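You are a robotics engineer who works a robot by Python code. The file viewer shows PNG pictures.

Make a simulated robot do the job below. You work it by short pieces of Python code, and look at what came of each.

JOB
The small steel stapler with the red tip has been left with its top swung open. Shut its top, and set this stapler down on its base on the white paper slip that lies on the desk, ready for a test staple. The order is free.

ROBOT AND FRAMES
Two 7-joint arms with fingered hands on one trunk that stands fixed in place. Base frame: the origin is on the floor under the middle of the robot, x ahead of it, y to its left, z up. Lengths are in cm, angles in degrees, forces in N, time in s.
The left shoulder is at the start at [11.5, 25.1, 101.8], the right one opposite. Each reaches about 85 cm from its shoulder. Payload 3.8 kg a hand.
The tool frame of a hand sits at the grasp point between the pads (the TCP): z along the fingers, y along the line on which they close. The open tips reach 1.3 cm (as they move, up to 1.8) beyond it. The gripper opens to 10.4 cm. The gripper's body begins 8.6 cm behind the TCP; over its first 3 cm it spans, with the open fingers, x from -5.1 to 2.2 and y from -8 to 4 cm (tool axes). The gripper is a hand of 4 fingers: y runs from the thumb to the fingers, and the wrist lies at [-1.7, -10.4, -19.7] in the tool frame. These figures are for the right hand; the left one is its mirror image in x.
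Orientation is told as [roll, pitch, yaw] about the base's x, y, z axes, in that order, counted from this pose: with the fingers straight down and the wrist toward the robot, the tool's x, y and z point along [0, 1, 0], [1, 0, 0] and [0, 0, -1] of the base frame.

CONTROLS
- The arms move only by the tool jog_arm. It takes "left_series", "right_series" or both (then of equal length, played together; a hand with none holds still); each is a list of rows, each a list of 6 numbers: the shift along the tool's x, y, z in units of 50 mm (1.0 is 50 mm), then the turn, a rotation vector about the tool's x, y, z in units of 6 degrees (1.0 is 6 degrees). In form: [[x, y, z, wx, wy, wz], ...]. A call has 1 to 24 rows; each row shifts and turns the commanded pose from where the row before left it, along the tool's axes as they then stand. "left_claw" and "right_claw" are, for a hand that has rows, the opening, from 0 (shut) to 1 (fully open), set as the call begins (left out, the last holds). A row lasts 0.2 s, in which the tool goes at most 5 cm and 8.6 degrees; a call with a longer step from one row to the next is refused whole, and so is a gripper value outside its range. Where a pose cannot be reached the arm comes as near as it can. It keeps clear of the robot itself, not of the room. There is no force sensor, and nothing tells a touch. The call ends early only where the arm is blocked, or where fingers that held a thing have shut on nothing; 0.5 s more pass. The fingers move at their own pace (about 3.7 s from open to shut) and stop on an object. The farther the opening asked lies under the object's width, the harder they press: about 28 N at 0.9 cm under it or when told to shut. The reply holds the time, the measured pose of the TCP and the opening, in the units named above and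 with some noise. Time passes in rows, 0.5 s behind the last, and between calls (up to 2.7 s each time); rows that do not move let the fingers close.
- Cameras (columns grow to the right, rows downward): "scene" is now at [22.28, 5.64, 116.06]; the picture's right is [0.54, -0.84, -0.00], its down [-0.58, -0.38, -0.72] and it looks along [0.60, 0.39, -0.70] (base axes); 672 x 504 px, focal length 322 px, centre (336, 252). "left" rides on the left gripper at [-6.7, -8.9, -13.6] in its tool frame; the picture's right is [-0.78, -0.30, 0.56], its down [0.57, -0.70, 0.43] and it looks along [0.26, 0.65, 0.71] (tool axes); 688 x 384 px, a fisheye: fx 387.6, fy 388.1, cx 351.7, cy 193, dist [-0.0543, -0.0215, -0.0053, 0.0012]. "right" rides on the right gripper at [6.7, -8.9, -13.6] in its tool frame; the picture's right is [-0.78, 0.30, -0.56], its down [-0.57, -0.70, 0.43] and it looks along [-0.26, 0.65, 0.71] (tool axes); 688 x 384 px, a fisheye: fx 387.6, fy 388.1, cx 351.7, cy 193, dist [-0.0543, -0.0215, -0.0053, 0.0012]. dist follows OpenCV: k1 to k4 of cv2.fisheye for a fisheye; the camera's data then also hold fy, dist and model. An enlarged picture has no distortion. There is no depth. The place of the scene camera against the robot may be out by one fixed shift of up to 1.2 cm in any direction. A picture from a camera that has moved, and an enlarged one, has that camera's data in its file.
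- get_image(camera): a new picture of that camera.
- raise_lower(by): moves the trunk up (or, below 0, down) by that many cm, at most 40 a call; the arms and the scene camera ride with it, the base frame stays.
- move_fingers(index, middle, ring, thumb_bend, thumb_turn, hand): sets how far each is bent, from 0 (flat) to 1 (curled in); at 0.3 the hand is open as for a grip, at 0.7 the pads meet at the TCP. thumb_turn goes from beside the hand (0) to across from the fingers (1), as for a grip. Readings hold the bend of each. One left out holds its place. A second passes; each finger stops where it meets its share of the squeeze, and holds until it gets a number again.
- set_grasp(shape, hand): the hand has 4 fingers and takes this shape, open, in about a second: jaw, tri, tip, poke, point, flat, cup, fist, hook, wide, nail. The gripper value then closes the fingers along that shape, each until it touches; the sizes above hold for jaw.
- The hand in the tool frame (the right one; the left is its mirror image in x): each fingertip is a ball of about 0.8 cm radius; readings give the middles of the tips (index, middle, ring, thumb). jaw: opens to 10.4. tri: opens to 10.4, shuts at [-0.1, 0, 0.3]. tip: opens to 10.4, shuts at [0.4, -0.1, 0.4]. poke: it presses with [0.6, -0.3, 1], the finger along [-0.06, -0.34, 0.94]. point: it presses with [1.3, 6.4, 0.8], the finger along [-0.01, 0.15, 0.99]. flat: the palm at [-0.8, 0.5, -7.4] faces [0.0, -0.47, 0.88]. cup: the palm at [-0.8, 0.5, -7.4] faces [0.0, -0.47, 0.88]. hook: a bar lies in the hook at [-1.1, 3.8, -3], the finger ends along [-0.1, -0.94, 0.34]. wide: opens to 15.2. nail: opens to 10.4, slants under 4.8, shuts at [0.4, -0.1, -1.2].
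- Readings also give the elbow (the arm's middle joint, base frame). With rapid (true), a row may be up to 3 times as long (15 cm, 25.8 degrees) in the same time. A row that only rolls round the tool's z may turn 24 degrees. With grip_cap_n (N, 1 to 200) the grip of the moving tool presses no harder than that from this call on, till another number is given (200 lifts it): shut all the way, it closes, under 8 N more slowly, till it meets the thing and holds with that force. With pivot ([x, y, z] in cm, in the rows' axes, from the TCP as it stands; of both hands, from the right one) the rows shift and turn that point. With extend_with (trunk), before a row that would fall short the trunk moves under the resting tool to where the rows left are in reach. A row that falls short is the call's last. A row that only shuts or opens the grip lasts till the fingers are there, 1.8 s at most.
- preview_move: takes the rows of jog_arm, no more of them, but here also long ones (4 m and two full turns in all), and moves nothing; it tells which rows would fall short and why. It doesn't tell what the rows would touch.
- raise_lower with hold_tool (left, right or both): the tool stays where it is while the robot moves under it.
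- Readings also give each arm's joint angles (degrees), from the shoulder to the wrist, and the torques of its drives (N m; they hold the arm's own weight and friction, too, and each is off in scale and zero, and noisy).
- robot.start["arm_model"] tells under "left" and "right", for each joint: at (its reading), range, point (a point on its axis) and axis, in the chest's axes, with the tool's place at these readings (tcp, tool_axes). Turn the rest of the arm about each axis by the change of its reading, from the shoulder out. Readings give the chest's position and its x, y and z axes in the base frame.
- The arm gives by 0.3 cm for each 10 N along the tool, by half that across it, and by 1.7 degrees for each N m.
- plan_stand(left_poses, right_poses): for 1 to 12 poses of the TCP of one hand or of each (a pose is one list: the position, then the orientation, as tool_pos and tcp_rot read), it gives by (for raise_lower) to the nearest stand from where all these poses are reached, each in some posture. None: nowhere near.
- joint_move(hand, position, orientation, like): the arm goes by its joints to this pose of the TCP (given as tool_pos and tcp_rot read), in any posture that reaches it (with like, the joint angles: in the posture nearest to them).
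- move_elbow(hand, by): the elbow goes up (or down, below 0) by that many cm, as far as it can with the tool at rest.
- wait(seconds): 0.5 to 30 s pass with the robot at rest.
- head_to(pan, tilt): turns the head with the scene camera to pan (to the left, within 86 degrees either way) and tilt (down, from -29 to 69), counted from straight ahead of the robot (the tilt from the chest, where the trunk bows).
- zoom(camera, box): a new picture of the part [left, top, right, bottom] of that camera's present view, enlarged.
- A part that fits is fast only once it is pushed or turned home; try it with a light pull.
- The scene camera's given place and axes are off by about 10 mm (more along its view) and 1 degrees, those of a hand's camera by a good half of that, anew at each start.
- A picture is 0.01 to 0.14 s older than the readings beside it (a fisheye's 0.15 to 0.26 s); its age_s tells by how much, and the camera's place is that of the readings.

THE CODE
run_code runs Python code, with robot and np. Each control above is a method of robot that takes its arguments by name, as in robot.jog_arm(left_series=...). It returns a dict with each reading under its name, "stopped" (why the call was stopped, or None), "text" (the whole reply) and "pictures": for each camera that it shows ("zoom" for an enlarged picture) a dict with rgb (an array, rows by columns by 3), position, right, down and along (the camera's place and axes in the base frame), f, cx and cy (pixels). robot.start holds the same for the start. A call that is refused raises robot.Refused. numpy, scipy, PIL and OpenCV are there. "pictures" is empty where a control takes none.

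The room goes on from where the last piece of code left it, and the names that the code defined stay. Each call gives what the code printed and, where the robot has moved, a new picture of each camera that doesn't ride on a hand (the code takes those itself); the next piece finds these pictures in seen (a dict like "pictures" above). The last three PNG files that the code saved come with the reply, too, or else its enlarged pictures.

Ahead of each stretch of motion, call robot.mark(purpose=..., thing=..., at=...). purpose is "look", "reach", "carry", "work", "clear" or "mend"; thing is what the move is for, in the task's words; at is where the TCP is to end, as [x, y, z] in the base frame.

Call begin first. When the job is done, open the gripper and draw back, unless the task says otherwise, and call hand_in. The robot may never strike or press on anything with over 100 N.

Request:
begin()

```text
The code runs in /workdir/runs/start0.
clock: 0.0
left_tool_pos: [45.93, 34.89, 98.6]
left_tcp_rot: [-0.1, 0.0, 0.1]
left_gripper_width: 10.36
left_shape: jaw
left_bend: [0.3, 0.3, 0.3, 0.3, 0.98]
left_fingertips: [[-1.22, 5.83, 0.33], [1.1, 6.0, 0.4], [3.51, 6.01, 0.01], [0.04, -5.99, 0.06]]
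left_joint angles: [71.0, 63.6, -8.8, 131.4, 78.1, -115.1, 45.2]
left_joint torques: [7.31, 4.32, 2.86, -1.31, -0.41, 0.6, -0.04]
left_elbow: [25.33, 53.67, 96.09]
right_tool_pos: [46.2, -6.84, 103.54]
right_tcp_rot: [-0.1, 0.1, 0.0]
right_gripper_width: 10.42
right_shape: jaw
right_bend: [0.3, 0.3, 0.3, 0.3, 0.98]
right_fingertips: [[1.22, 5.91, 0.26], [-1.15, 5.98, 0.39], [-3.49, 5.9, 0.0], [0.02, -5.99, 0.15]]
right_joint angles: [125.6, 25.7, -67.1, 120.3, -95.3, 110.7, -89.4]
right_joint torques: [13.55, 1.33, 5.85, -2.85, -0.93, 0.06, -0.13]
right_elbow: [39.1, -36.9, 113.68]
trunk travel left (down, up): [-17.3, 58.4]
chest position: [9.93, 0.14, 102.12]
chest axes: [[0.9663, 0.0002, -0.2574], [-0.0004, 1.0, -0.0009], [0.2574, 0.001, 0.9663]]
head pan, tilt: [32.9, 43.9]
at 0 s; pictures: scene
```

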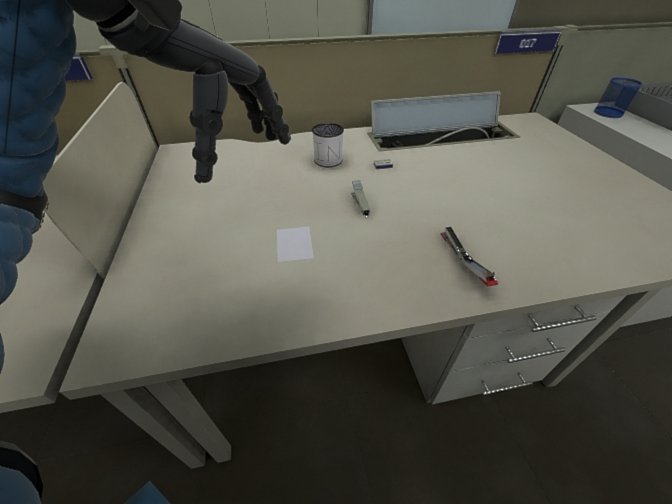

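```python
from PIL import Image
import json
print(robot.start.keys())
print(robot.start["arm_model"])
p=robot.start['pictures']['scene']
print({k:v for k,v in p.items() if k!='rgb'})
def save(r,name):
    Image.fromarray(np.asarray(r['rgb']).astype('uint8')).save(name)
z=robot.zoom(camera='scene',box=[415,210,527,294]);z1=z['pictures']['zoom'];save(z1,'z1.png')
print({k:v for k,v in z1.items() if k!='rgb'}, z1['rgb'].shape)
z=robot.zoom(camera='scene',box=[260,150,420,270]);z2=z['pictures']['zoom'];save(z2,'z2.png')
```

```text
dict_keys(['stopped', 'text', 'clock', 'left_tool_pos', 'left_tcp_rot', 'left_gripper_width', 'left_shape', 'left_bend', 'left_fingertips', 'left_joint angles', 'left_joint torques', 'left_elbow', 'right_tool_pos', 'right_tcp_rot', 'right_gripper_width', 'right_shape', 'right_bend', 'right_fingertips', 'right_joint angles', 'right_joint torques', 'right_elbow', 'trunk travel left (down, up)', 'chest position', 'chest axes', 'head pan, tilt', 'pictures', 'arm_model'])
{'left': {'at': [70.98, 63.62, -8.8, 131.37, 78.09, -115.06, 45.23], 'range': [[-66.0, 170.0], [-23.0, 147.0], [-147.0, 147.0], [2.0, 144.0], [-164.0, 164.0], [-115.0, 115.0], [-172.0, 172.0]], 'point': [[1.55, 18.07, 0.03], [1.55, 24.97, 0.04], [5.61, 33.64, -1.34], [16.43, 53.66, -1.91], [18.79, 49.38, 6.78], [19.97, 36.35, 22.22], [24.31, 36.36, 18.84]], 'axis': [[0.0002, -1.0, -0.0009], [0.3219, -0.0008, 0.9468], [-0.4205, -0.8961, 0.1422], [0.7891, -0.4386, -0.4302], [-0.0581, 0.6438, -0.763], [-0.4356, -0.7041, -0.5609], [-0.7891, -0.0012, 0.6143]], 'slides': [False, False, False, False, False, False, False], 'tcp': [35.17, 34.7, 5.96], 'tool_axes': [[-0.0008, 1.0, 0.001], [0.9655, 0.0005, 0.2605], [0.2605, 0.0012, -0.9655]]}, 'right': {'at': [125.58, 25.72, -67.08, 120.3, -95.28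, 110.7, -89.36], 'range': [[-66.0, 170.0], [-23.0, 147.0], [-147.0, 147.0], [2.0, 144.0], [-164.0, 164.0], [-115.0, 115.0], [-172.0, 172.0]], 'point': [[1.56, -18.26, 0.0], [1.56, -25.16, -0.01], [8.63, -29.36, 5.09], [25.4, -36.71, 18.61], [24.69, -27.67, 22.77], [18.91, -8.75, 27.01], [23.25, -8.74, 23.63]], 'axis': [[0.0002, -1.0, -0.0009], [0.5852, 0.0008, -0.8109], [0.7306, -0.4343, 0.5268], [-0.676, -0.3516, 0.6476], [-0.2857, 0.9351, 0.2095], [-0.6142, -0.0109, -0.7891], [0.7891, 0.0008, -0.6142]], 'slides': [False, False, False, False, False, False, False], 'tcp': [34.11, -7.05, 10.75], 'tool_axes': [[-0.0004, 1.0, 0.0007], [0.9655, 0.0002, 0.2606], [0.2606, 0.0008, -0.9655]]}}
{'position': array([ 22.28,   5.64, 116.06]), 'right': array([ 0.544 , -0.8391, -0.0015]), 'down': array([-0.5847, -0.3777, -0.7179]), 'along': array([ 0.6018,  0.3914, -0.6961]), 'f': 321.8, 'cx': 336.0, 'cy': 252.0, 'age_s': 0.025}
{'position': array([ 22.28,   5.64, 116.06]), 'right': array([ 0.544 , -0.8391, -0.0015]), 'down': array([-0.5847, -0.3777, -0.7179]), 'along': array([ 0.6018,  0.3914, -0.6961]), 'f': 1931.0, 'cx': -474.0, 'cy': 252.0, 'age_s': 0.025} (504, 672, 3)
at 0 s; pictures: z1.png, z2.png
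```

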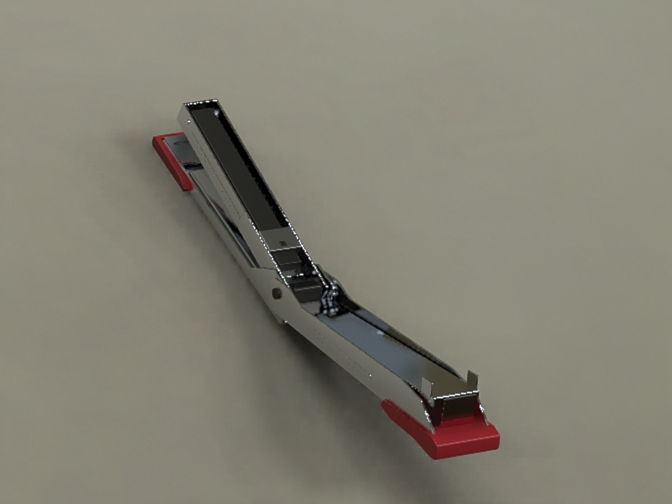

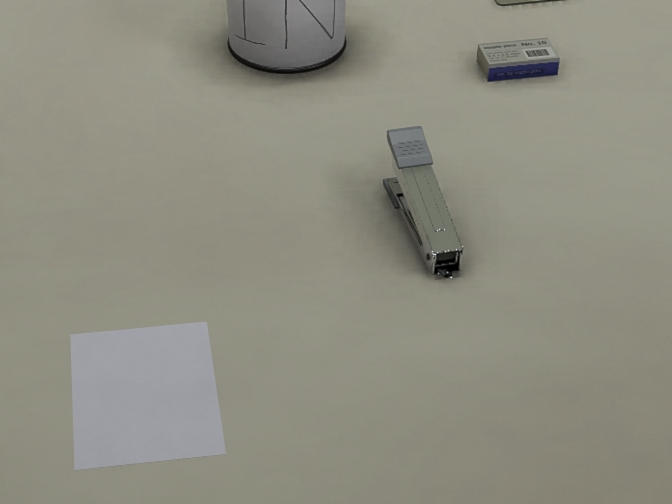

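```python
L0=robot.get_image(camera='left')['pictures']['left'];save(L0,'l.png')
R0=robot.get_image(camera='right')['pictures']['right'];save(R0,'r.png')
for p in (L0,R0): print({k:v for k,v in p.items() if k!='rgb'})
```

```text
{'position': array([ 37.05,  28.05, 112.18]), 'right': array([-0.295 , -0.7768, -0.5564]), 'down': array([-0.7025,  0.571 , -0.4247]), 'along': array([ 0.6476,  0.2655, -0.7142]), 'f': 387.6, 'cx': 351.7, 'cy': 193.0, 'fy': 388.1, 'dist': array([-0.0543, -0.0215, -0.0053,  0.0012]), 'model': 'fisheye', 'age_s': 0.184}
{'position': array([ 37.17,  -0.12, 117.  ]), 'right': array([ 0.2983, -0.7749,  0.5573]), 'down': array([-0.7004, -0.5744, -0.4237]), 'along': array([ 0.6484, -0.264 , -0.7141]), 'f': 387.6, 'cx': 351.7, 'cy': 193.0, 'fy': 388.1, 'dist': array([-0.0543, -0.0215, -0.0053,  0.0012]), 'model': 'fisheye', 'age_s': 0.234}
at 0 s; pictures: l.png, r.png
```

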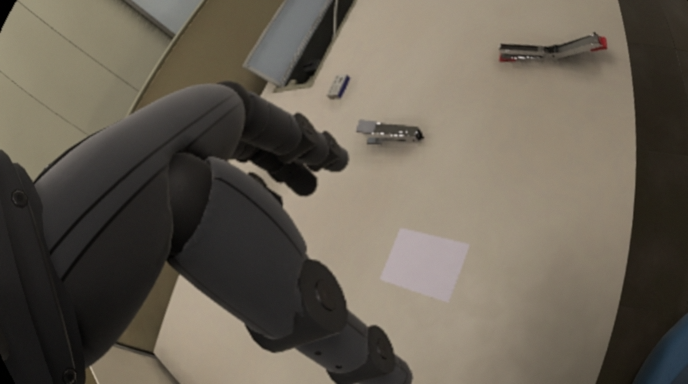

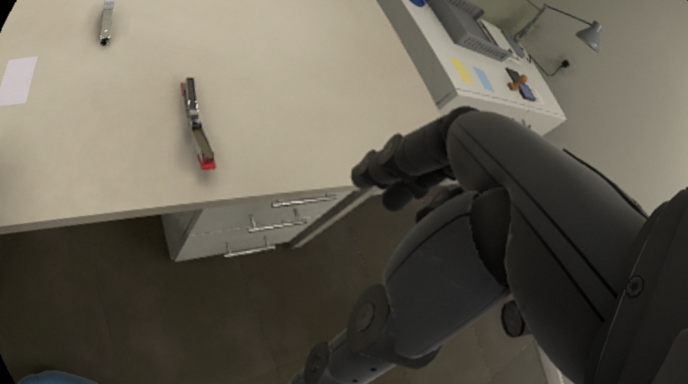

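```python
zl=robot.zoom(camera='left',box=[485,10,625,90])['pictures']['zoom'];save(zl,'zl.png')
zr=robot.zoom(camera='right',box=[110,70,290,175])['pictures']['zoom'];save(zr,'zr.png')
zl2=robot.zoom(camera='left',box=[340,215,510,310])['pictures']['zoom'];save(zl2,'zl2.png')
for p in (zl,zr,zl2): print({k:v for k,v in p.items() if k!='rgb'},p['rgb'].shape)
```

```text
{'position': array([ 37.05,  28.05, 112.18]), 'right': array([-0.295 , -0.7768, -0.5564]), 'down': array([-0.7025,  0.571 , -0.4247]), 'along': array([ 0.6476,  0.2655, -0.7142]), 'f': 1008.5, 'cx': -375.5, 'cy': 844.2, 'age_s': 0.184} (688, 688, 3)
{'position': array([ 37.17,  -0.12, 117.  ]), 'right': array([ 0.2983, -0.7749,  0.5573]), 'down': array([-0.7004, -0.5744, -0.4237]), 'along': array([ 0.6484, -0.264 , -0.7141]), 'f': 1093.7, 'cx': 863.8, 'cy': 588.9, 'age_s': 0.234} (688, 688, 3)
{'position': array([ 37.05,  28.05, 112.18]), 'right': array([-0.295 , -0.7768, -0.5564]), 'down': array([-0.7025,  0.571 , -0.4247]), 'along': array([ 0.6476,  0.2655, -0.7142]), 'f': 1411.5, 'cx': 44.0, 'cy': 66.1, 'age_s': 0.184} (688, 688, 3)
at 0 s; pictures: zl.png, zr.png, zl2.png
```

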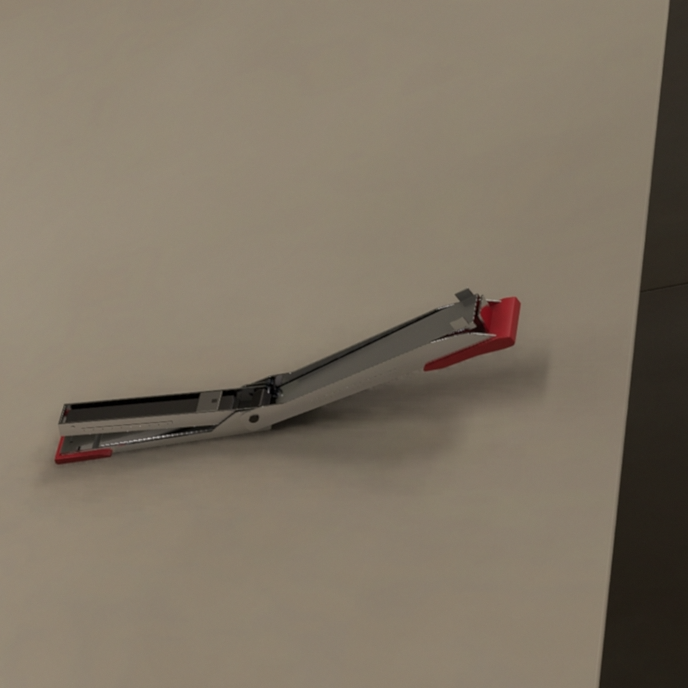

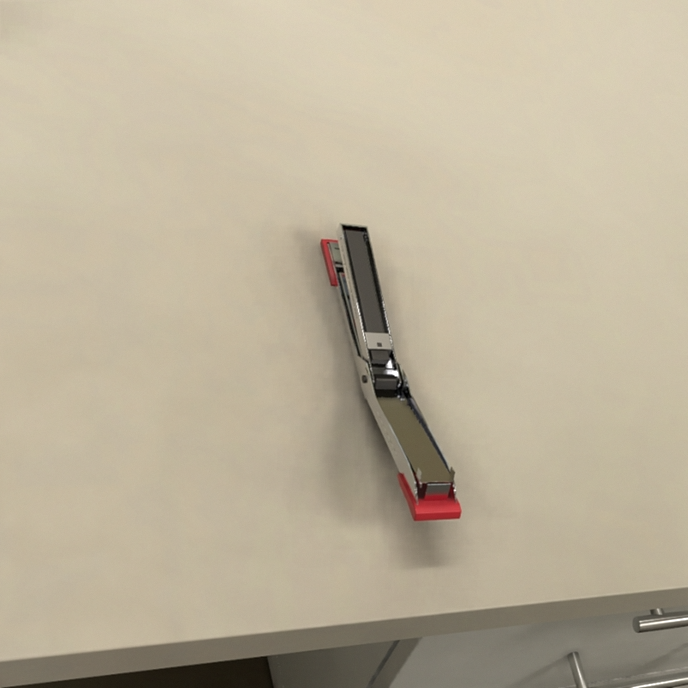

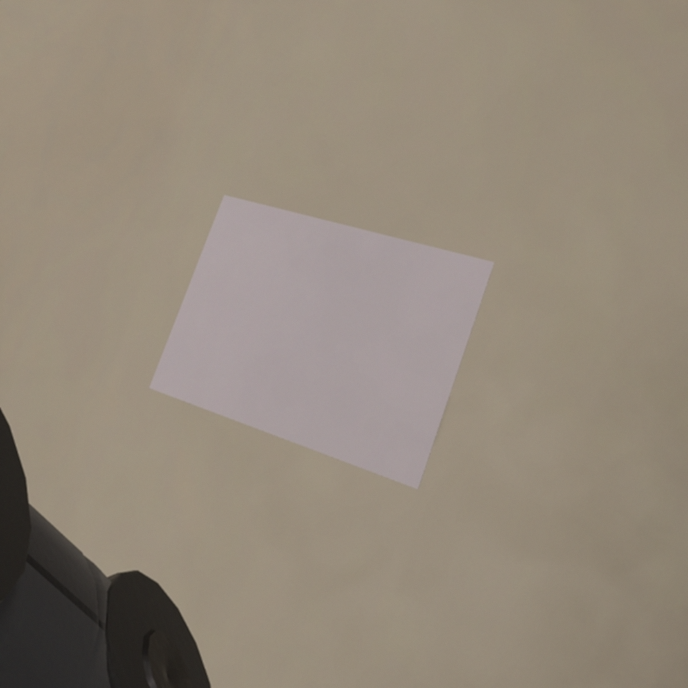

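```python
import cv2
def ray(p,uv):
    u,v=uv
    if p.get('model')=='fisheye':
        K=np.array([[p['f'],0,p['cx']],[0,p['fy'],p['cy']],[0,0,1]])
        x,y=cv2.fisheye.undistortPoints(np.array([[[u,v]]],float),K,np.array(p['dist'],float))[0,0]
    else:
        x=(u-p['cx'])/p['f'];y=(v-p['cy'])/p['f']
    d=np.array(p['along'])+x*np.array(p['right'])+y*np.array(p['down'])
    return np.array(p['position'],float),d/np.linalg.norm(d)
def tri(*obs):
    A=np.zeros((3,3));b=np.zeros(3);rs=[ray(p,uv) for p,uv in obs]
    for o,d in rs:
        M=np.eye(3)-np.outer(d,d);A+=M;b+=M@o
    X=np.linalg.solve(A,b)
    return X.round(2),[round(float(np.linalg.norm(np.cross(X-o,d))),2) for o,d in rs]
def onz(p,uv,z):
    o,d=ray(p,uv);return (o+d*(z-o[2])/d[2]).round(2)
def proj(p,X):
    d=np.array(X,float)-p['position'];c=np.array([d@p['right'],d@p['down'],d@p['along']])
    if p.get('model')=='fisheye':
        K=np.array([[p['f'],0,p['cx']],[0,p['fy'],p['cy']],[0,0,1]])
        return cv2.fisheye.projectPoints(c.reshape(1,1,3),np.zeros(3),np.zeros(3),K,np.array(p['dist'],float))[0][0,0]
    return np.array([p['cx']+p['f']*c[0]/c[2],p['cy']+p['f']*c[1]/c[2]])
pts={'pivotL':[(277,293),(254,419),(364,379)],
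'baseFrontL top':[(153,137),(56,458),(321,240)],
'magFrontL top':[(184,103),(63,424),(341,225)],
'magFrontR top':[(218,100),(65,404),(366,227)],
'tipL low':[(435,459),(514,345),(416,520)],
'tipR low':[(499,448),(520,301),(460,517)],
'tipL up':[(436,445),(508,337),(417,510)],
'tipR up':[(500,435),(515,297),(461,507)],
'redend':[(383,403),(425,368),(398,475)],
'baseRedEnd':[(189,191),(111,456),(335,287)],
}
for k,v in pts.items():
    print(k,tri((z1,v[0]),(zl,v[1]),(zr,v[2])),'LR',tri((zl,v[1]),(zr,v[2])))
zr2=robot.zoom(camera='right',box=[0,20,120,130])['pictures']['zoom'];save(zr2,'zr2.png')
for a,b in [((70,334),(150,387)),((207,322),(224,195)),((226,454),(494,262)),((75,469),(417,489))]:
    print(tri((z2,a),(zl2,b)))
zl3=robot.zoom(camera='left',box=[490,20,560,85])['pictures']['zoom'];save(zl3,'zl3.png')
zl4=robot.zoom(camera='left',box=[545,15,615,80])['pictures']['zoom'];save(zl4,'zl4.png')
```

```text
pivotL (array([67.76,  9.11, 75.74]), [0.25, 0.51, 0.45]) LR (array([67.6 ,  9.26, 76.  ]), [0.46, 0.46])
baseFrontL top (array([73.17, 14.72, 75.25]), [0.25, 0.61, 0.53]) LR (array([72.99, 14.83, 75.5 ]), [0.55, 0.55])
magFrontL top (array([72.99, 14.06, 77.02]), [0.22, 0.51, 0.48]) LR (array([72.83, 14.18, 77.19]), [0.48, 0.48])
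magFrontR top (array([73.89, 13.32, 76.95]), [0.32, 0.59, 0.54]) LR (array([73.66, 13.49, 77.22]), [0.53, 0.53])
tipL low (array([62.21,  3.62, 77.39]), [0.23, 0.44, 0.34]) LR (array([62.1 ,  3.79, 77.68]), [0.37, 0.37])
tipR low (array([63.41,  2.36, 77.54]), [0.29, 0.52, 0.38]) LR (array([63.26,  2.57, 77.92]), [0.41, 0.41])
tipL up (array([62.33,  3.76, 77.8 ]), [0.27, 0.45, 0.33]) LR (array([62.19,  3.95, 78.14]), [0.35, 0.35])
tipR up (array([63.53,  2.51, 77.87]), [0.32, 0.44, 0.34]) LR (array([63.36,  2.74, 78.26]), [0.33, 0.33])
redend (array([63.85,  5.31, 76.99]), [0.25, 0.52, 0.42]) LR (array([63.71,  5.48, 77.29]), [0.44, 0.44])
baseRedEnd (array([71.86, 12.98, 74.69]), [0.27, 0.53, 0.51]) LR (array([71.68, 13.13, 74.9 ]), [0.49, 0.49])
(array([58.12, 43.38, 73.48]), [0.07, 0.07])
(array([62.63, 38.38, 73.38]), [0.11, 0.11])
(array([55.43, 32.03, 73.67]), [0.1, 0.1])
(array([51.04, 37.08, 73.63]), [0.02, 0.02])
at 0 s; pictures: zr2.png, zl3.png, zl4.png
```

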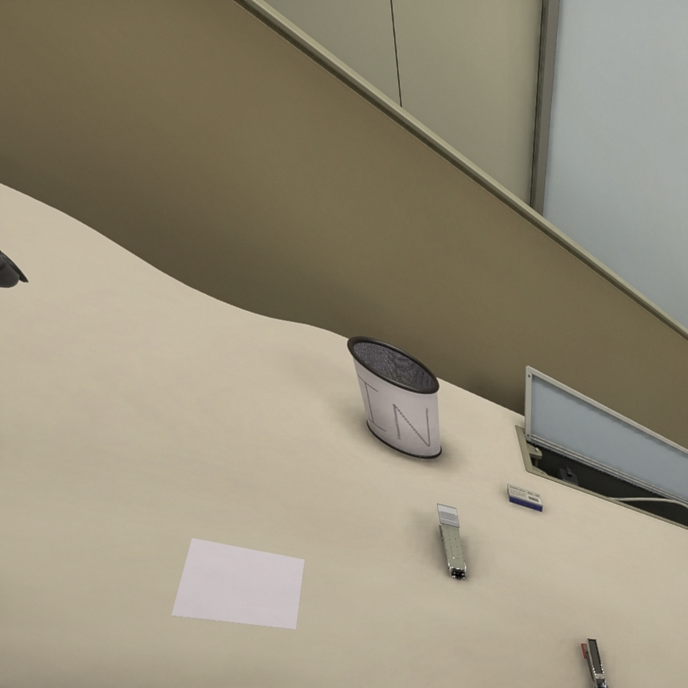

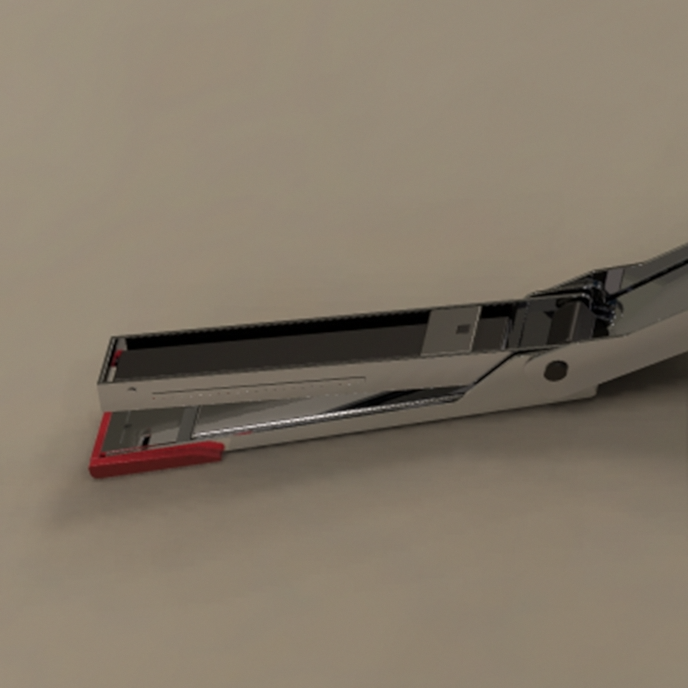

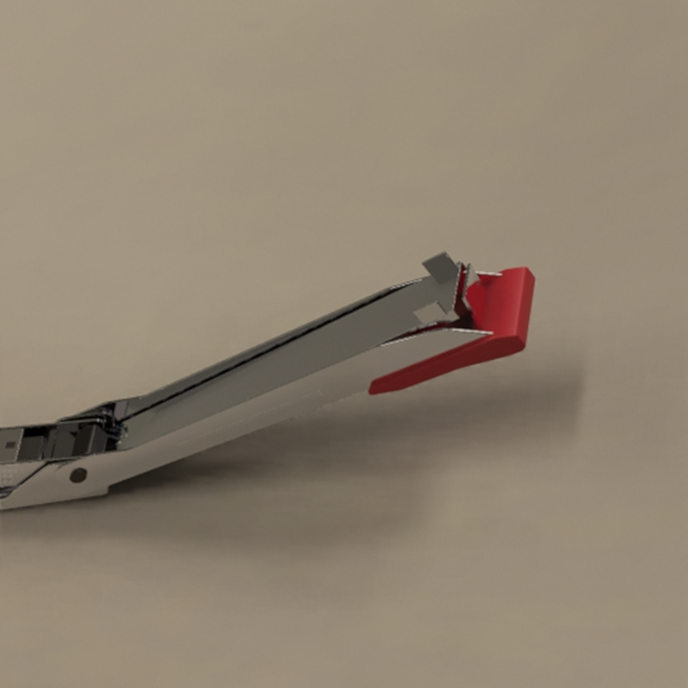

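```python
gl=robot.zoom(camera='left',box=[335,75,445,185])['pictures']['zoom'];save(gl,'gl.png')
gs=robot.zoom(camera='scene',box=[305,145,417,229])['pictures']['zoom'];save(gs,'gs.png')
gr=robot.zoom(camera='right',box=[80,0,135,55])['pictures']['zoom'];save(gr,'gr.png')
for p in (gl,gs,gr): print(p['f'],p['cx'],p['cy'])
```

```text
2271.3 103.8 734.5
1931.0 186.0 642.0
1816.0 1935.6 1427.4
at 0 s; pictures: gl.png, gs.png, gr.png
```

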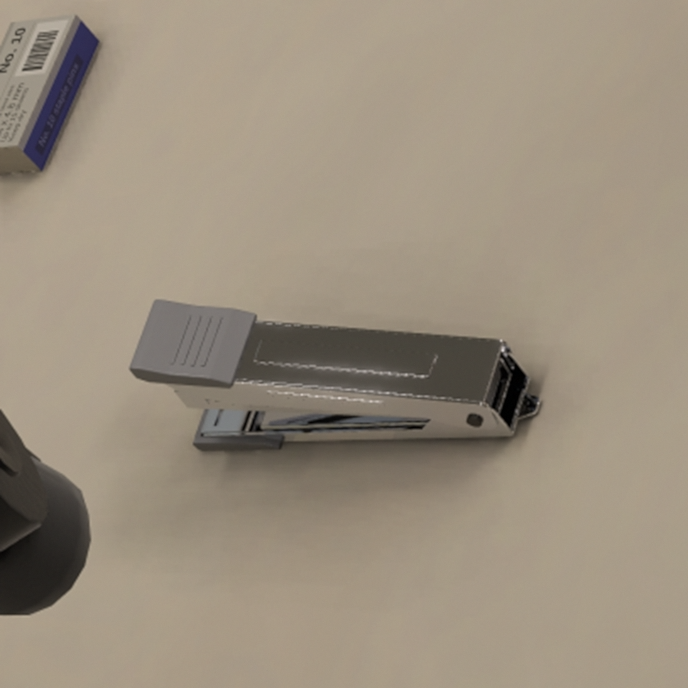

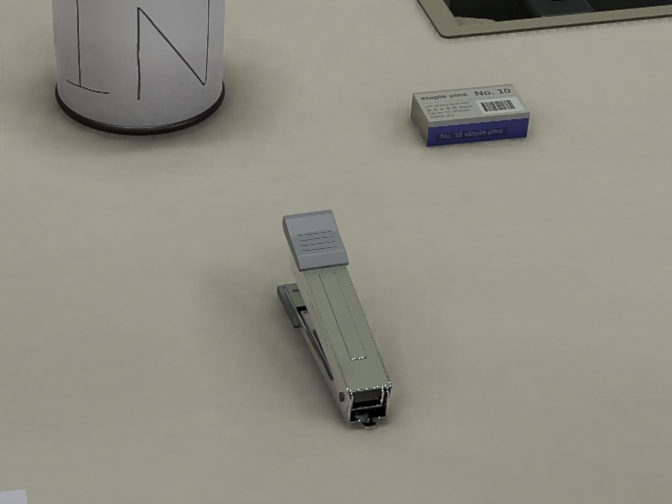

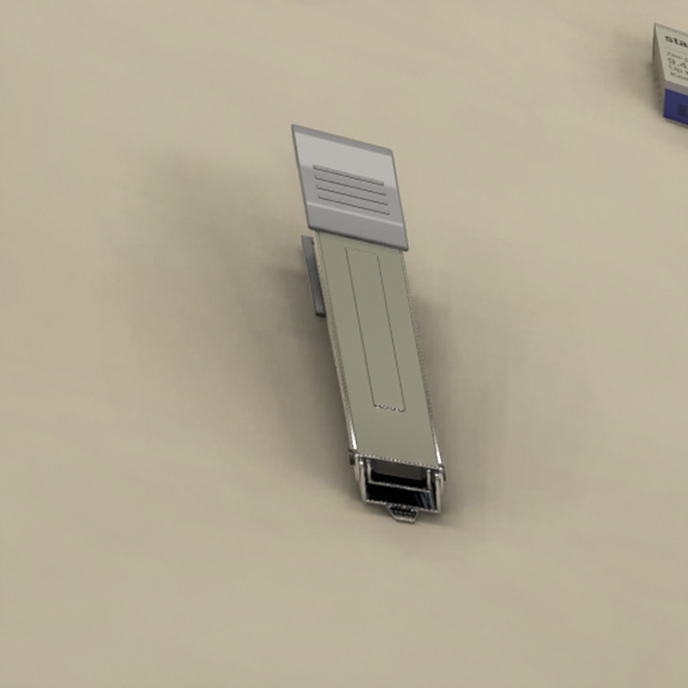

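```python
from scipy.spatial.transform import Rotation as Ro
from scipy.optimize import least_squares
OBS={}
for k,v in pts.items(): OBS[k]=[('s',z1,v[0]),('l',zl,v[1]),('r',zr,v[2])]
for i,(a,b,c) in enumerate([((70,334),(150,387),(192,538)),((207,322),(224,195),(304.5,559.5)),((226,454),(494,262),(295.5,628.5)),((75,469),(417,489),(172,615.5))]):
    OBS['slip%d'%i]=[('s',z2,a),('l',zl2,b),('r',zr2,c)]
OBS['gpivot']=[('s',gs,(342,397)),('l',gl,(475,420)),('r',gr,(352,458))]
OBS['gtipL']=[('s',gs,(285,216)),('l',gl,(131,367)),('r',gr,(293,125))]
OBS['gtipR']=[('s',gs,(331,210)),('l',gl,(156,300)),('r',gr,(392,149))]
OBS['gcapL']=[('s',gs,(301,270)),('l',gl,(233,385)),('r',gr,(310,228))]
OBS['gcapR']=[('s',gs,(348,264)),('l',gl,(256,314)),('r',gr,(408,250))]
OBS['gbaseL']=[('s',gs,(277,287)),('l',gl,(194,441)),('r',gr,(302,236))]
OBS['box']=[('s',gs,(427,146)),('l',gl,(42,171)),('r',gr,(664,117))]
OBS['boxtop']=[('s',gs,(429,126)),('l',gl,(24,151)),('r',gr,(665,88))]
def corr(p,e):
    q=dict(p);M=np.array([p['right'],p['down'],p['along']]).T
    q['position']=np.array(p['position'])+M@e[:3]
    M2=M@Ro.from_rotvec(np.radians(e[3:])).as_matrix()
    q['right'],q['down'],q['along']=M2.T
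    return q
def BA(OBS,flat,extra=None):
    names=list(OBS);X0=np.array([tri(*[(p,uv) for c,p,uv in OBS[n]])[0] for n in names])
    ci={'s':0,'l':1,'r':2}
    sig=np.array([[.8,.8,1.2,.6,.6,.6],[.35,.35,.45,.35,.35,.35],[.35,.35,.45,.35,.35,.35]])
    def res(x):
        E=x[:18].reshape(3,6);zd=x[18];X=x[19:].reshape(-1,3);r=list((E/sig).ravel())
        for n,P in zip(names,X):
            for c,p,uv in OBS[n]:
                r+=list((proj(corr(p,E[ci[c]]),P)-uv)/(1.5*max(1,p['f']/1300)))
            if n in flat: r.append((P[2]-zd-flat[n])/0.05)
        if extra: r+=extra(E,dict(zip(names,X)),zd)
        return np.array(r)
    s=least_squares(res,np.r_[np.zeros(18),74.5,X0.ravel()])
    C=np.linalg.inv(s.jac.T@s.jac);sd=np.sqrt(np.diag(C))
    return s.x[:18].reshape(3,6),s.x[18],dict(zip(names,s.x[19:].reshape(-1,3))),s.cost,sd
E,zd,X,cost,sd=BA(OBS,{'slip0':0,'slip1':0,'slip2':0,'slip3':0,'box':0},lambda E,X,zd:[(X['gpivot'][2]-X['pivotL'][2])/0.05])
np.set_printoptions(precision=2,suppress=True,linewidth=150)
print(E,zd,cost,sd[18:22])
for k,v in X.items(): print(k,v)
```

```text
[[-0.21 -0.47  0.27 -0.09 -0.13 -0.25]
 [ 0.36  0.27  0.28 -0.09 -0.12 -0.14]
 [ 0.25 -0.27 -0.31  0.05 -0.04  0.56]] 74.94817258178522 12.413916248078268 [0.85 0.73 0.31 0.82]
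pivotL [67.86  9.45 75.86]
baseFrontL top [73.25 15.04 75.41]
magFrontL top [73.09 14.38 77.15]
magFrontR top [74.   13.65 77.07]
tipL low [62.31  3.98 77.52]
tipR low [63.53  2.72 77.66]
tipL up [62.42  4.12 77.94]
tipR up [63.63  2.86 77.98]
redend [63.95  5.67 77.12]
baseRedEnd [71.93 13.32 74.85]
slip0 [56.97 42.62 74.96]
slip1 [61.26 37.83 74.94]
slip2 [54.57 31.83 74.95]
slip3 [50.29 36.65 74.95]
gpivot [70.39 30.97 75.85]
gtipL [75.47 36.47 78.52]
gtipR [76.8  35.28 78.5 ]
gcapL [73.91 34.81 77.65]
gcapR [75.22 33.6  77.67]
gbaseL [75.69 36.75 75.3 ]
box [88.37 37.17 74.94]
boxtop [88.32 37.15 75.86]
at 0 s; pictures: none, as the robot has not moved
```

```python
R0m=np.array([[0,1,0],[1,0,0],[0,0,-1.]]).T
def Rof(rpy): return Ro.from_euler('xyz',rpy,degrees=True).as_matrix()@R0m
def rpyof(R): return Ro.from_matrix(R@R0m.T).as_euler('xyz',degrees=True)
def rows_from(p,R,poses):
    out=[]
    for q,S in poses:
        out.append([float(v) for v in np.r_[R.T@(np.array(q)-p)/5,np.degrees(Ro.from_matrix(R.T@S).as_rotvec())/6]])
        p,R=np.array(q,float),S
    return out
def line(p,R,q,S,n,ease=True):
    w=Ro.from_matrix(R.T@S).as_rotvec();o=[]
    for i in range(1,n+1):
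        t=i/n
        if ease: t=0.5*t+0.5*(3*t*t-2*t**3)
        o.append((p+(np.array(q)-p)*t,R@Ro.from_rotvec(w*t).as_matrix()))
    return o
st=robot.start
CMD={h:(np.array(st[h+'_tool_pos'],float),Rof(st[h+'_tcp_rot'])) for h in('left','right')}
yaw=45.3;A=np.array([np.cos(np.radians(yaw)),np.sin(np.radians(yaw)),0]);N=np.array([A[1],-A[0],0]);U=np.array([0,0,1.])
PV=X['pivotL']+0.8*N
tip=np.array([1.5,10.5,-1.9])
def tp(a,z,pitch,yw=45.3):
    S=Rof([0,pitch,yw]);return (PV+a*A+z*U-S@tip,S)
print(Rof([0,20,45]))
ps=[tp(-11,6,18),tp(-7.8,0.4,18),tp(-5,5,18),tp(0,7,18),tp(4,5.5,18),tp(6.1,2.9,18),tp(6.3,1.7,18)]
for q,S in ps: print(q,rpyof(S))
print(robot.preview_move(right_series=rows_from(*CMD['right'],ps))['text'])
S=Rof([0,0,-44.7])
pl=[(PV+3.5*A+8*U,S),(PV+3.5*A+0.6*U,S),(PV+3.5*A+8*U,S),(np.array([55.8,37.2,82]),Rof([0,0,-48])),(np.array([55.8,37.2,76.4]),Rof([0,0,-48]))]
print(robot.preview_move(left_series=rows_from(*CMD['left'],pl))['text'])
```

```text
[[-0.71  0.66 -0.24]
 [ 0.71  0.66 -0.24]
 [ 0.   -0.34 -0.94]]
[54.32 -7.5  83.3 ] [ 0.  18.  45.3]
[56.57 -5.22 77.7 ] [ 0.  18.  45.3]
[58.54 -3.23 82.3 ] [ 0.  18.  45.3]
[62.06  0.32 84.3 ] [ 0.  18.  45.3]
[64.87  3.16 82.8 ] [ 0.  18.  45.3]
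[66.35  4.66 80.2 ] [ 0.  18.  45.3]
[66.49  4.8  79.  ] [ 0.  18.  45.3]
right hand would fall short: row 6, 7 (row 6: joint 7 at its end (1 is at the shoulder); short by 0.8 cm and 0.0 degrees; another posture of the arm reaches the last pose; with extend_with the robot looks for a place from which the rows are in reach)
right fingertips at the last pose, as now bent (base frame): [[69.4, 9.5, 77.0], [71.1, 7.9, 76.9], [72.8, 6.3, 77.3], [62.3, 0.6, 80.9]]
every row is in reach
left fingertips at the last pose, as now bent (base frame): [[58.7, 31.9, 76.2], [60.5, 33.4, 76.1], [62.3, 35.0, 76.5], [51.6, 41.6, 76.4]]
at 0 s; pictures: scene
```

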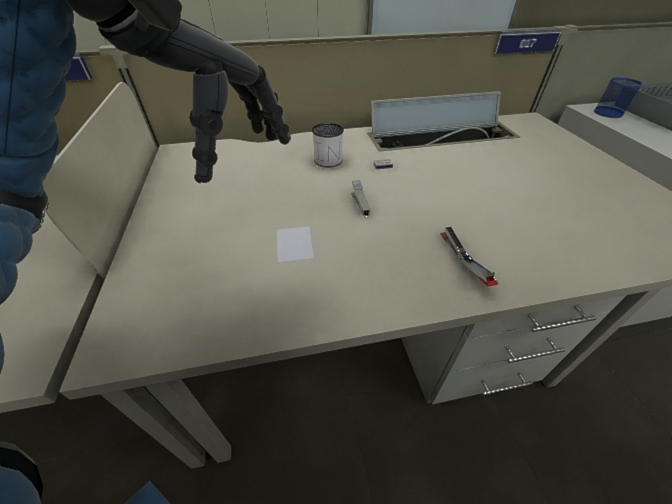

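```python
for pe,ye in [(18,35),(10,45),(10,35),(18,55),(10,55),(5,45),(10,25)]:
    ps=[tp(-11,6,18),tp(-7.8,0.4,18),tp(-5,5,18),tp(0,7,18+(pe-18)*.3,45+(ye-45)*.3),tp(4,5.5,18+(pe-18)*.7,45+(ye-45)*.7),tp(6.1,2.9,pe,ye),tp(6.5,1.5,pe,ye),tp(7.5,1.0,pe,ye),tp(8.5,1.0,pe,ye)]
    print(pe,ye,robot.preview_move(right_series=rows_from(*CMD['right'],ps))['text'].split('\n')[0][:170])
AM=st['arm_model']
def fk(h,q,s=None):
    s=s or st
    m=AM[h];T=np.eye(4);P=[]
    for i in range(7):
        ax=np.array(m['axis'][i]);pt=np.array(m['point'][i]);Rr=Ro.from_rotvec(ax*np.radians(q[i]-m['at'][i])).as_matrix()
        M=np.eye(4);M[:3,:3]=Rr;M[:3,3]=pt-Rr@pt;T=T@M;P.append(T[:3,:3]@pt+T[:3,3])
    C=np.array(s['chest axes']).T;c=np.array(s['chest position'])
    return c+C@(T[:3,:3]@m['tcp']+T[:3,3]),C@T[:3,:3]@np.array(m['tool_axes']).T,[c+C@p for p in P]
def ik(h,q0,p,R,s=None):
    def r(q):
        a,b,_=fk(h,q,s);return np.r_[a-p,np.degrees(Ro.from_matrix(R.T@b).as_rotvec())*.3,(q-q0)*0.002]
    lo,hi=np.array(AM[h]['range']).T
    o=least_squares(r,np.clip(q0,lo+.01,hi-.01),bounds=(lo,hi));return o.x,np.linalg.norm(o.fun[:6])
q=np.array(st['right_joint angles']);prev=CMD['right']
for P in [tp(-11,6,18),tp(-7.8,0.4,18),tp(-5,5,18),tp(0,7,18),tp(4,5.5,18),tp(6.1,2.9,18),tp(6.3,1.7,18)]:
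    for pp in line(*prev,*P,5): q,e=ik('right',q,*pp)
    prev=P;print(q,round(e,2),fk('right',q)[2][3])
```

```text
18 35 every row is in reach
10 45 every row is in reach
10 35 every row is in reach
18 55 right hand would fall short: row 5, 6, 7, 8, 9 (row 5: joint 7 at its end (1 is at the shoulder); short by 2.5 cm and 2.0 degrees; the last pose is in reach with the trun
10 55 right hand would fall short: row 5, 6, 7, 8, 9 (row 5: joint 7 at its end (1 is at the shoulder); short by 1.6 cm and 2.0 degrees; another posture of the arm reaches the 
5 45 every row is in reach
10 25 every row is in reach
[  99.99   29.46  -77.89  101.97 -100.45   83.39 -153.67] 0.0 [ 40.9  -38.35  99.94]
[  95.43   24.62  -81.39   94.54 -105.7    77.94 -155.92] 0.0 [ 41.65 -35.78  97.27]
[ 100.04   19.55  -79.08   87.19 -101.83   81.43 -158.48] 0.0 [ 42.75 -33.06  99.76]
[ 102.81   10.12  -78.41   71.68 -100.43   81.79 -164.47] 0.0 [ 43.7  -27.82 101.28]
[ 102.47    1.69  -79.04   56.78 -100.87   79.11 -170.87] 0.0 [ 43.76 -23.05 101.05]
[ 106.37   -2.02  -92.92   49.94  -90.     69.35 -172.  ] 0.42 [ 43.55 -20.91 102.54]
[ 105.56   -2.43  -94.05   49.35  -90.     67.91 -172.  ] 0.49 [ 43.53 -20.69 102.02]
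at 0 s; pictures: scene
```

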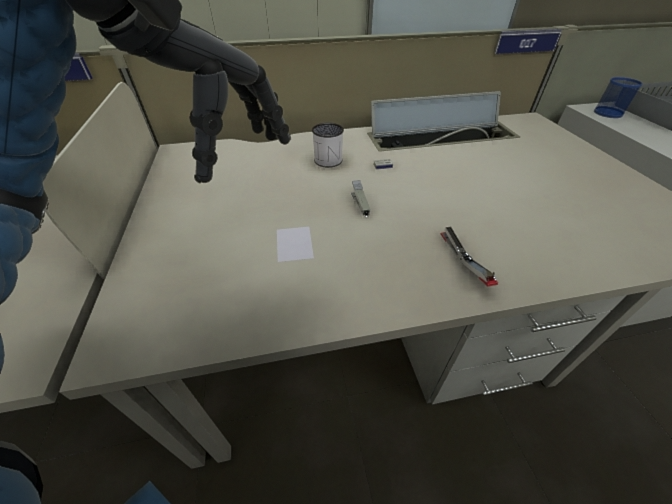

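```python
q,S=tp(-10.5,4.5,17)
robot.mark(purpose='reach',thing='top of the stapler with the red tip',at=[float(v) for v in q])
r=robot.move_fingers(index=0.0,middle=1.0,ring=1.0,hand='right')
print(r['text'])
R1=robot.get_image(camera='right')['pictures']['right'];save(R1,'r.png')
```

```text
clock: 2.0
left_tool_pos: [45.91, 34.88, 98.58]
left_tcp_rot: [-0.2, 0.0, 0.1]
left_gripper_width: 10.36
left_shape: jaw
left_bend: [0.3, 0.3, 0.3, 0.3, 0.98]
left_fingertips: [[-1.22, 5.83, 0.33], [1.1, 6.0, 0.4], [3.51, 6.01, 0.01], [0.04, -5.99, 0.06]]
left_joint angles: [70.9, 63.7, -8.7, 131.4, 78.2, -115.0, 45.3]
left_joint torques: [7.13, 4.53, 2.56, -1.25, -0.43, 0.55, 0.02]
left_elbow: [25.33, 53.67, 96.09]
right_tool_pos: [46.06, -6.92, 103.58]
right_tcp_rot: [-0.1, 0.1, 0.0]
right_gripper_width: 12.7
right_shape: fingers
right_bend: [0.13, 0.85, 0.83, 0.3, 0.98]
right_fingertips: [[1.54, 7.98, -0.96], [-1.1, -1.34, -2.75], [-2.79, -1.73, -2.41], [0.02, -5.99, 0.15]]
right_joint angles: [125.7, 25.8, -66.9, 120.3, -95.0, 110.8, -89.4]
right_joint torques: [13.7, 0.6, 6.2, -3.34, -0.79, 0.13, -0.12]
right_elbow: [39.28, -36.55, 113.72]
trunk travel left (down, up): [-17.3, 58.4]
chest position: [9.93, 0.13, 102.12]
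chest axes: [[0.9663, -0.0002, -0.2574], [0.0, 1.0, -0.0009], [0.2574, 0.0008, 0.9663]]
head pan, tilt: [32.9, 43.9]
at 2 s; pictures: scene, r.png
```

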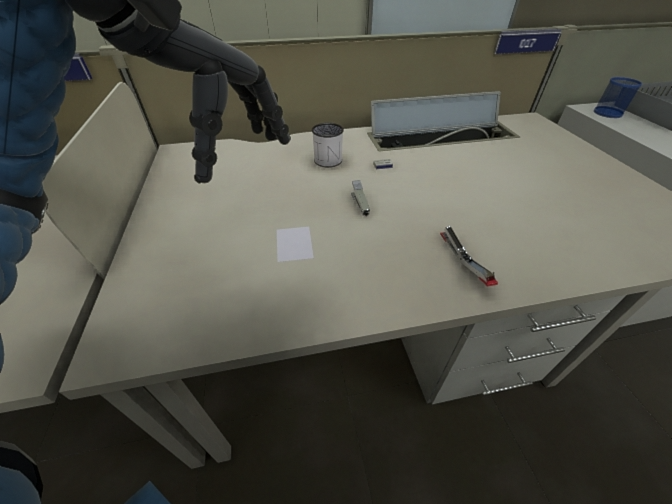

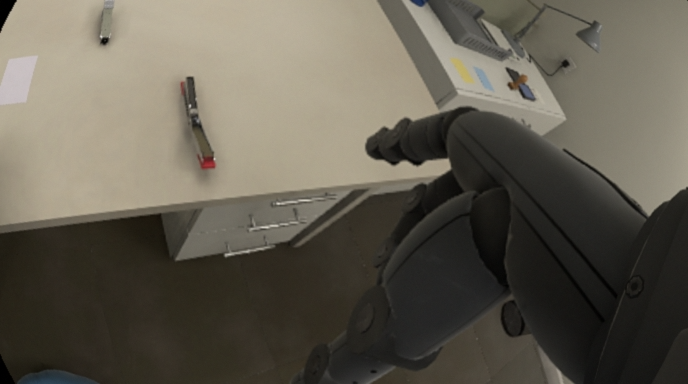

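```python
def show(r,hs=('left','right')):
    print('t',r['clock'],'stopped',r['stopped'],'chest',r['chest position'])
    for h in hs:
        print(h,r[h+'_tool_pos'],r[h+'_tcp_rot'],'cmd',CMD[h][0],rpyof(CMD[h][1]),'w',r[h+'_gripper_width'],r[h+'_bend'])
        print('  tips',r[h+'_fingertips'],'\n  q',r[h+'_joint angles'],'tq',r[h+'_joint torques'])
def go(left=None,right=None,**kw):
    global last
    a={}
    for h,ps in(('left',left),('right',right)):
        if ps: a[h+'_series']=rows_from(*CMD[h],ps)
    r=robot.jog_arm(**a,**kw)
    for h,ps in(('left',left),('right',right)):
        if ps: CMD[h]=(np.array(ps[-1][0],float),ps[-1][1])
    last=r;show(r,[h for h,ps in(('left',left),('right',right)) if ps]);return r
CMD['right']=(np.array([46.1,-6.89,103.56]),Rof([-.1,.1,0]))
tip=np.array([1.7,9.3,-2.3])
q,S=tp(-10.3,3.6,17)
pr=line(*CMD['right'],q,S,12)
pl=line(*CMD['left'],np.array([61,22,85.]),Rof([0,0,-44.7]),12)
pv=robot.preview_move(left_series=rows_from(*CMD['left'],pl),right_series=rows_from(*CMD['right'],pr))['text'];print(pv)
if 'short' not in pv:
    robot.mark(purpose='reach',thing='top of the stapler with the red tip',at=[float(v) for v in q])
    r=go(left=pl,right=pr)
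    R2=robot.get_image(camera='right')['pictures']['right'];save(R2,'r.png')
    L2=robot.get_image(camera='left')['pictures']['left'];save(L2,'l.png')
```

```text
every row is in reach
left fingertips at the last pose, as now bent (base frame): [[64.2, 16.9, 84.7], [65.9, 18.5, 84.6], [67.5, 20.2, 85.1], [56.6, 26.1, 85.0]]
right fingertips at the last pose, as now bent (base frame): [[60.1, 0.2, 78.6], [56.1, -7.6, 83.0], [57.0, -9.1, 82.9], [51.6, -10.6, 81.7]]
t 5.5 stopped None chest [10.08, 0.04, 102.09]
left [60.77, 22.15, 85.02] [-0.1, 0.3, -44.7] cmd [61. 22. 85.] [  0.    0.  -44.7] w 10.36 [0.3, 0.3, 0.3, 0.3, 0.98]
  tips [[-1.22, 5.83, 0.33], [1.1, 6.0, 0.4], [3.51, 6.01, 0.01], [0.04, -5.99, 0.06]] 
  q [71.9, 43.9, -37.1, 103.2, 71.8, -84.5, -1.5] tq [12.1, 2.35, 4.61, 2.91, 0.2, 0.69, 0.04]
right [55.75, -6.43, 79.99] [0.1, 17.0, 45.3] cmd [55.67 -6.43 79.98] [ 0.  17.  45.3] w 14.39 [0.0, 1.0, 1.0, 0.3, 0.98]
  tips [[1.74, 9.65, -2.43], [-1.1, -0.76, -5.58], [-3.01, -1.02, -6.28], [0.02, -5.99, 0.15]] 
  q [102.1, 28.7, -85.8, 100.4, -101.0, 75.2, -152.8] tq [16.71, 0.56, 7.7, -0.34, -0.39, -0.35, -0.12]
at 6 s; pictures: scene, r.png, l.png
```

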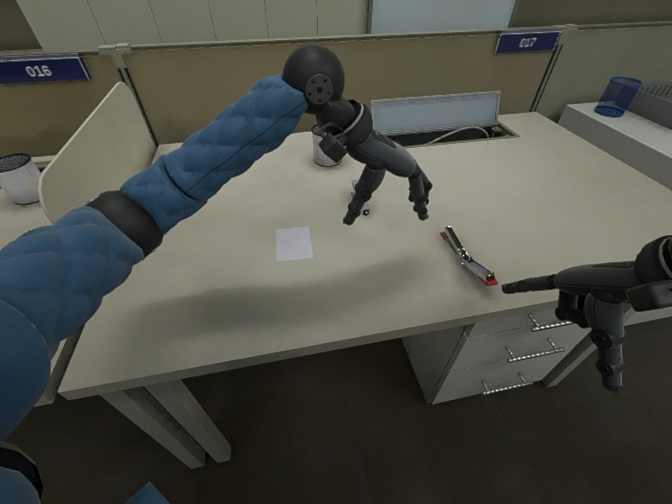

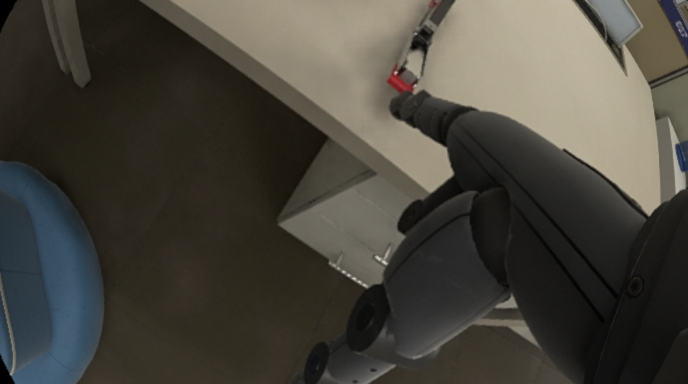

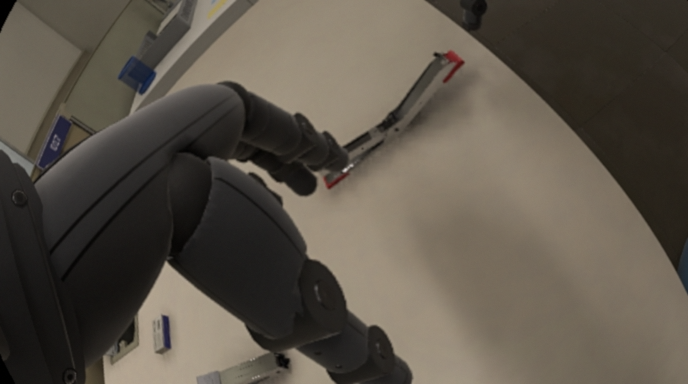

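```python
def Z(cam,box,name=None):
    p=robot.zoom(camera=cam,box=[int(b) for b in box])['pictures']['zoom']
    if name: save(p,name)
    return p
bl=Z('left',[310,0,510,200],'bl.png');br=Z('right',[355,0,490,135],'br.png');bs=Z('scene',[430,210,570,315],'bs.png')
tip=np.array(last['right_fingertips'][0]);ft=np.array(last['right_tool_pos'])+Rof(last['right_tcp_rot'])@tip
print(ft)
for c,p in ((0,bs),(1,bl),(2,br)):
    print(p['position'],p['f']);pc=corr(p,E[c]);print('finger',proj(pc,ft))
    for k in pts: print('  ',k,proj(pc,X[k]))
```

```text
[61.51  1.86 79.5 ]
[ 22.43   5.59 115.95] 1544.8
finger [360.65 371.58]
   pivotL [147.81 233.8 ]
   baseFrontL top [ 49.7  107.75]
   magFrontL top [74.37 82.35]
   magFrontR top [99.85 77.98]
   tipL low [275.22 366.58]
   tipR low [326.61 356.01]
   tipL up [275.88 354.18]
   tipR up [326.31 345.5 ]
   redend [232.92 321.17]
   baseRedEnd [ 76.67 152.29]
[49.85 23.42 98.76] 1106.2
finger [508.08 136.91]
   pivotL [261.53 488.36]
   baseFrontL top [ 64.26 653.77]
   magFrontL top [ 40.78 608.84]
   magFrontR top [ 30.2  586.45]
   tipL low [480.23 267.82]
   tipR low [446.85 231.55]
   tipL up [469.08 261.63]
   tipR up [437.14 227.85]
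   redend [408.34 338.23]
   baseRedEnd [126.6  615.12]
[47.63 -4.91 95.51] 1566.6
finger [225.54 550.06]
   pivotL [285.03 226.37]
   baseFrontL top [406.09   4.37]
   magFrontL top [468.23 -30.56]
   magFrontR top [508.74  11.71]
   tipL low [159.08 470.56]
   tipR low [248.32 541.1 ]
   tipL up [177.25 449.  ]
   tipR up [263.59 523.09]
   redend [203.15 382.19]
   baseRedEnd [362.16  92.42]
at 6 s; pictures: bl.png, br.png, bs.png
```

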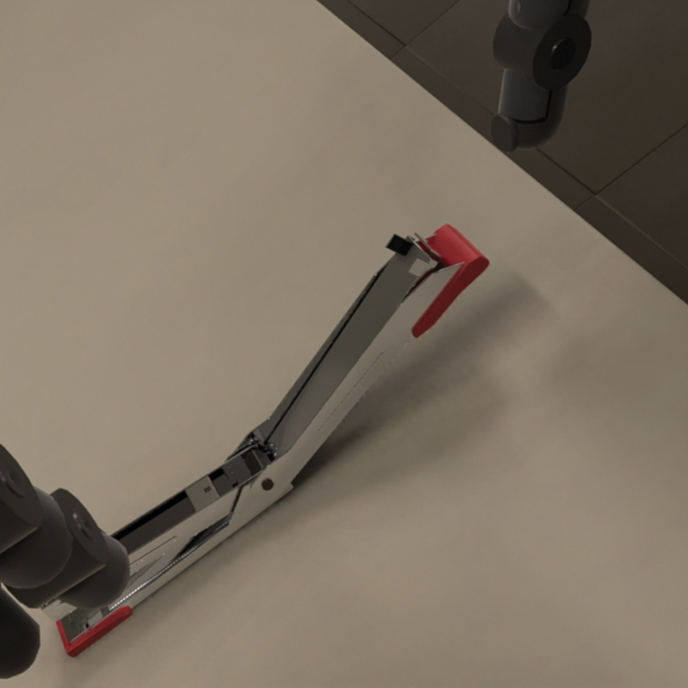

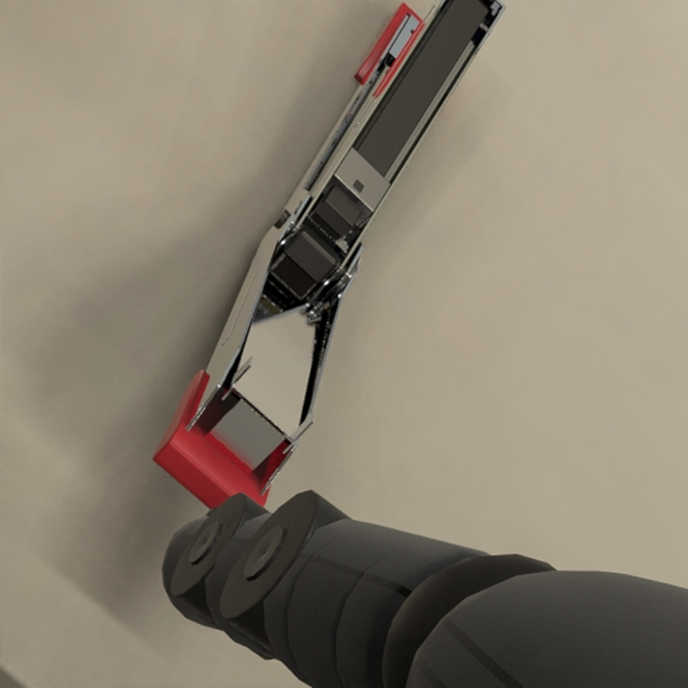

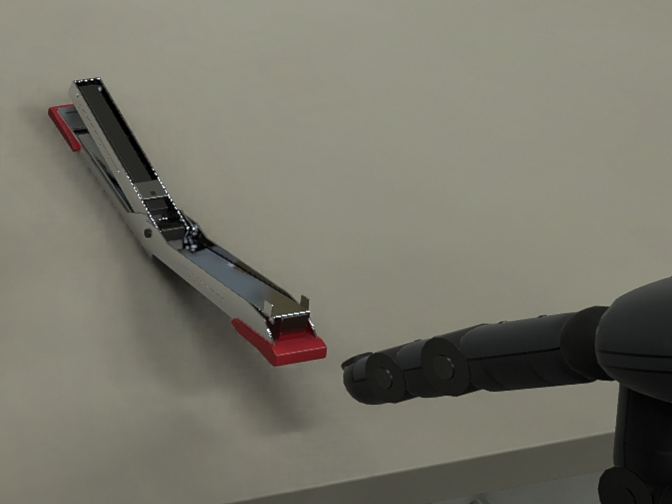

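```python
add={'pivotL':[(147.5,233),(267.5,484),(282,218)],'baseFrontL top':[(49,109),(69,650),(403,3)],'tipL low':[(274,366),(488,263),(153,459)],
'tipR low':[(326,357),(452,226),None],'redend':[(232,321),(415,335),(199,371)],'baseRedEnd':[(77,151),(131,611),(360,85)]}
O2={k:list(v) for k,v in OBS.items()}
for k,v in add.items():
    for c,p,uv in zip('slr',(bs,bl,br),v):
        if uv: O2[k].append((c,p,uv))
O2['dip']=[('s',bs,(384,377)),('l',bl,(563,52)),('r',br,(205,540))]
O2['ball']=[('s',bs,(366,379)),('l',bl,(531,118))]
def ex(E,X,zd,w=0.3): return [(X['gpivot'][2]-X['pivotL'][2])/0.05]+list((X['ball']-ft)/w)
for w in (100,0.3):
    E2,zd2,X2,cost,sd=BA(O2,{'slip0':0,'slip1':0,'slip2':0,'slip3':0,'box':0},lambda E,X,zd:ex(E,X,zd,w))
    print(E2,zd2,cost,sd[18:22])
    for k,v in X2.items(): print(k,v)
    print('ft',ft)
fl=Z('left',[425,0,505,80],'fl.png');fs=Z('scene',[470,245,582,329],'fs.png')
```

```text
[[-0.36 -0.42  0.17 -0.11 -0.17 -0.24]
 [ 0.3   0.44  0.17 -0.11 -0.05 -0.14]
 [ 0.14 -0.24 -0.46  0.01 -0.09  0.54]] 74.99947491784458 18.1823795086791 [0.35 0.12 0.12 0.33]
pivotL [67.6   9.56 75.95]
baseFrontL top [73.07 15.12 75.38]
magFrontL top [72.84 14.48 77.2 ]
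magFrontR top [73.75 13.75 77.12]
tipL low [62.04  4.12 77.62]
tipR low [63.31  2.82 77.71]
tipL up [62.19  4.23 78.  ]
tipR up [63.4   2.97 78.04]
redend [63.7   5.8  77.21]
baseRedEnd [71.68 13.41 74.94]
slip0 [56.74 42.69 75.01]
slip1 [61.03 37.91 74.99]
slip2 [54.35 31.91 75.  ]
slip3 [50.07 36.73 75.  ]
gpivot [70.12 31.03 75.93]
gtipL [75.21 36.54 78.57]
gtipR [76.55 35.35 78.54]
gcapL [73.66 34.89 77.7 ]
gcapR [74.97 33.67 77.71]
gbaseL [75.43 36.81 75.35]
box [88.08 37.23 75.  ]
boxtop [88.03 37.21 75.91]
dip [59.89  1.43 80.95]
ball [60.92  1.77 79.67]
ft [61.51  1.86 79.5 ]
[[-0.34 -0.37  0.18 -0.11 -0.21 -0.26]
 [ 0.31  0.53  0.25 -0.07 -0.06 -0.2 ]
 [ 0.16 -0.2  -0.37  0.05 -0.15  0.52]] 74.89339578142386 19.998898821544937 [0.26 0.11 0.12 0.23]
pivotL [67.67  9.58 75.83]
baseFrontL top [73.13 15.15 75.26]
magFrontL top [72.91 14.51 77.08]
magFrontR top [73.82 13.77 77.01]
tipL low [62.09  4.12 77.5 ]
tipR low [63.37  2.82 77.59]
tipL up [62.25  4.23 77.87]
tipR up [63.47  2.97 77.92]
redend [63.76  5.81 77.09]
baseRedEnd [71.74 13.44 74.82]
slip0 [56.75 42.74 74.9 ]
slip1 [61.05 37.96 74.89]
slip2 [54.36 31.96 74.9 ]
slip3 [50.08 36.77 74.89]
gpivot [70.17 31.09 75.81]
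gtipL [75.26 36.61 78.46]
gtipR [76.6  35.41 78.44]
gcapL [73.7  34.95 77.59]
gcapR [75.02 33.73 77.6 ]
gbaseL [75.47 36.87 75.25]
box [88.13 37.31 74.89]
boxtop [88.08 37.28 75.82]
dip [59.95  1.43 80.83]
ball [60.99  1.76 79.55]
ft [61.51  1.86 79.5 ]
at 6 s; pictures: fl.png, fs.png
```

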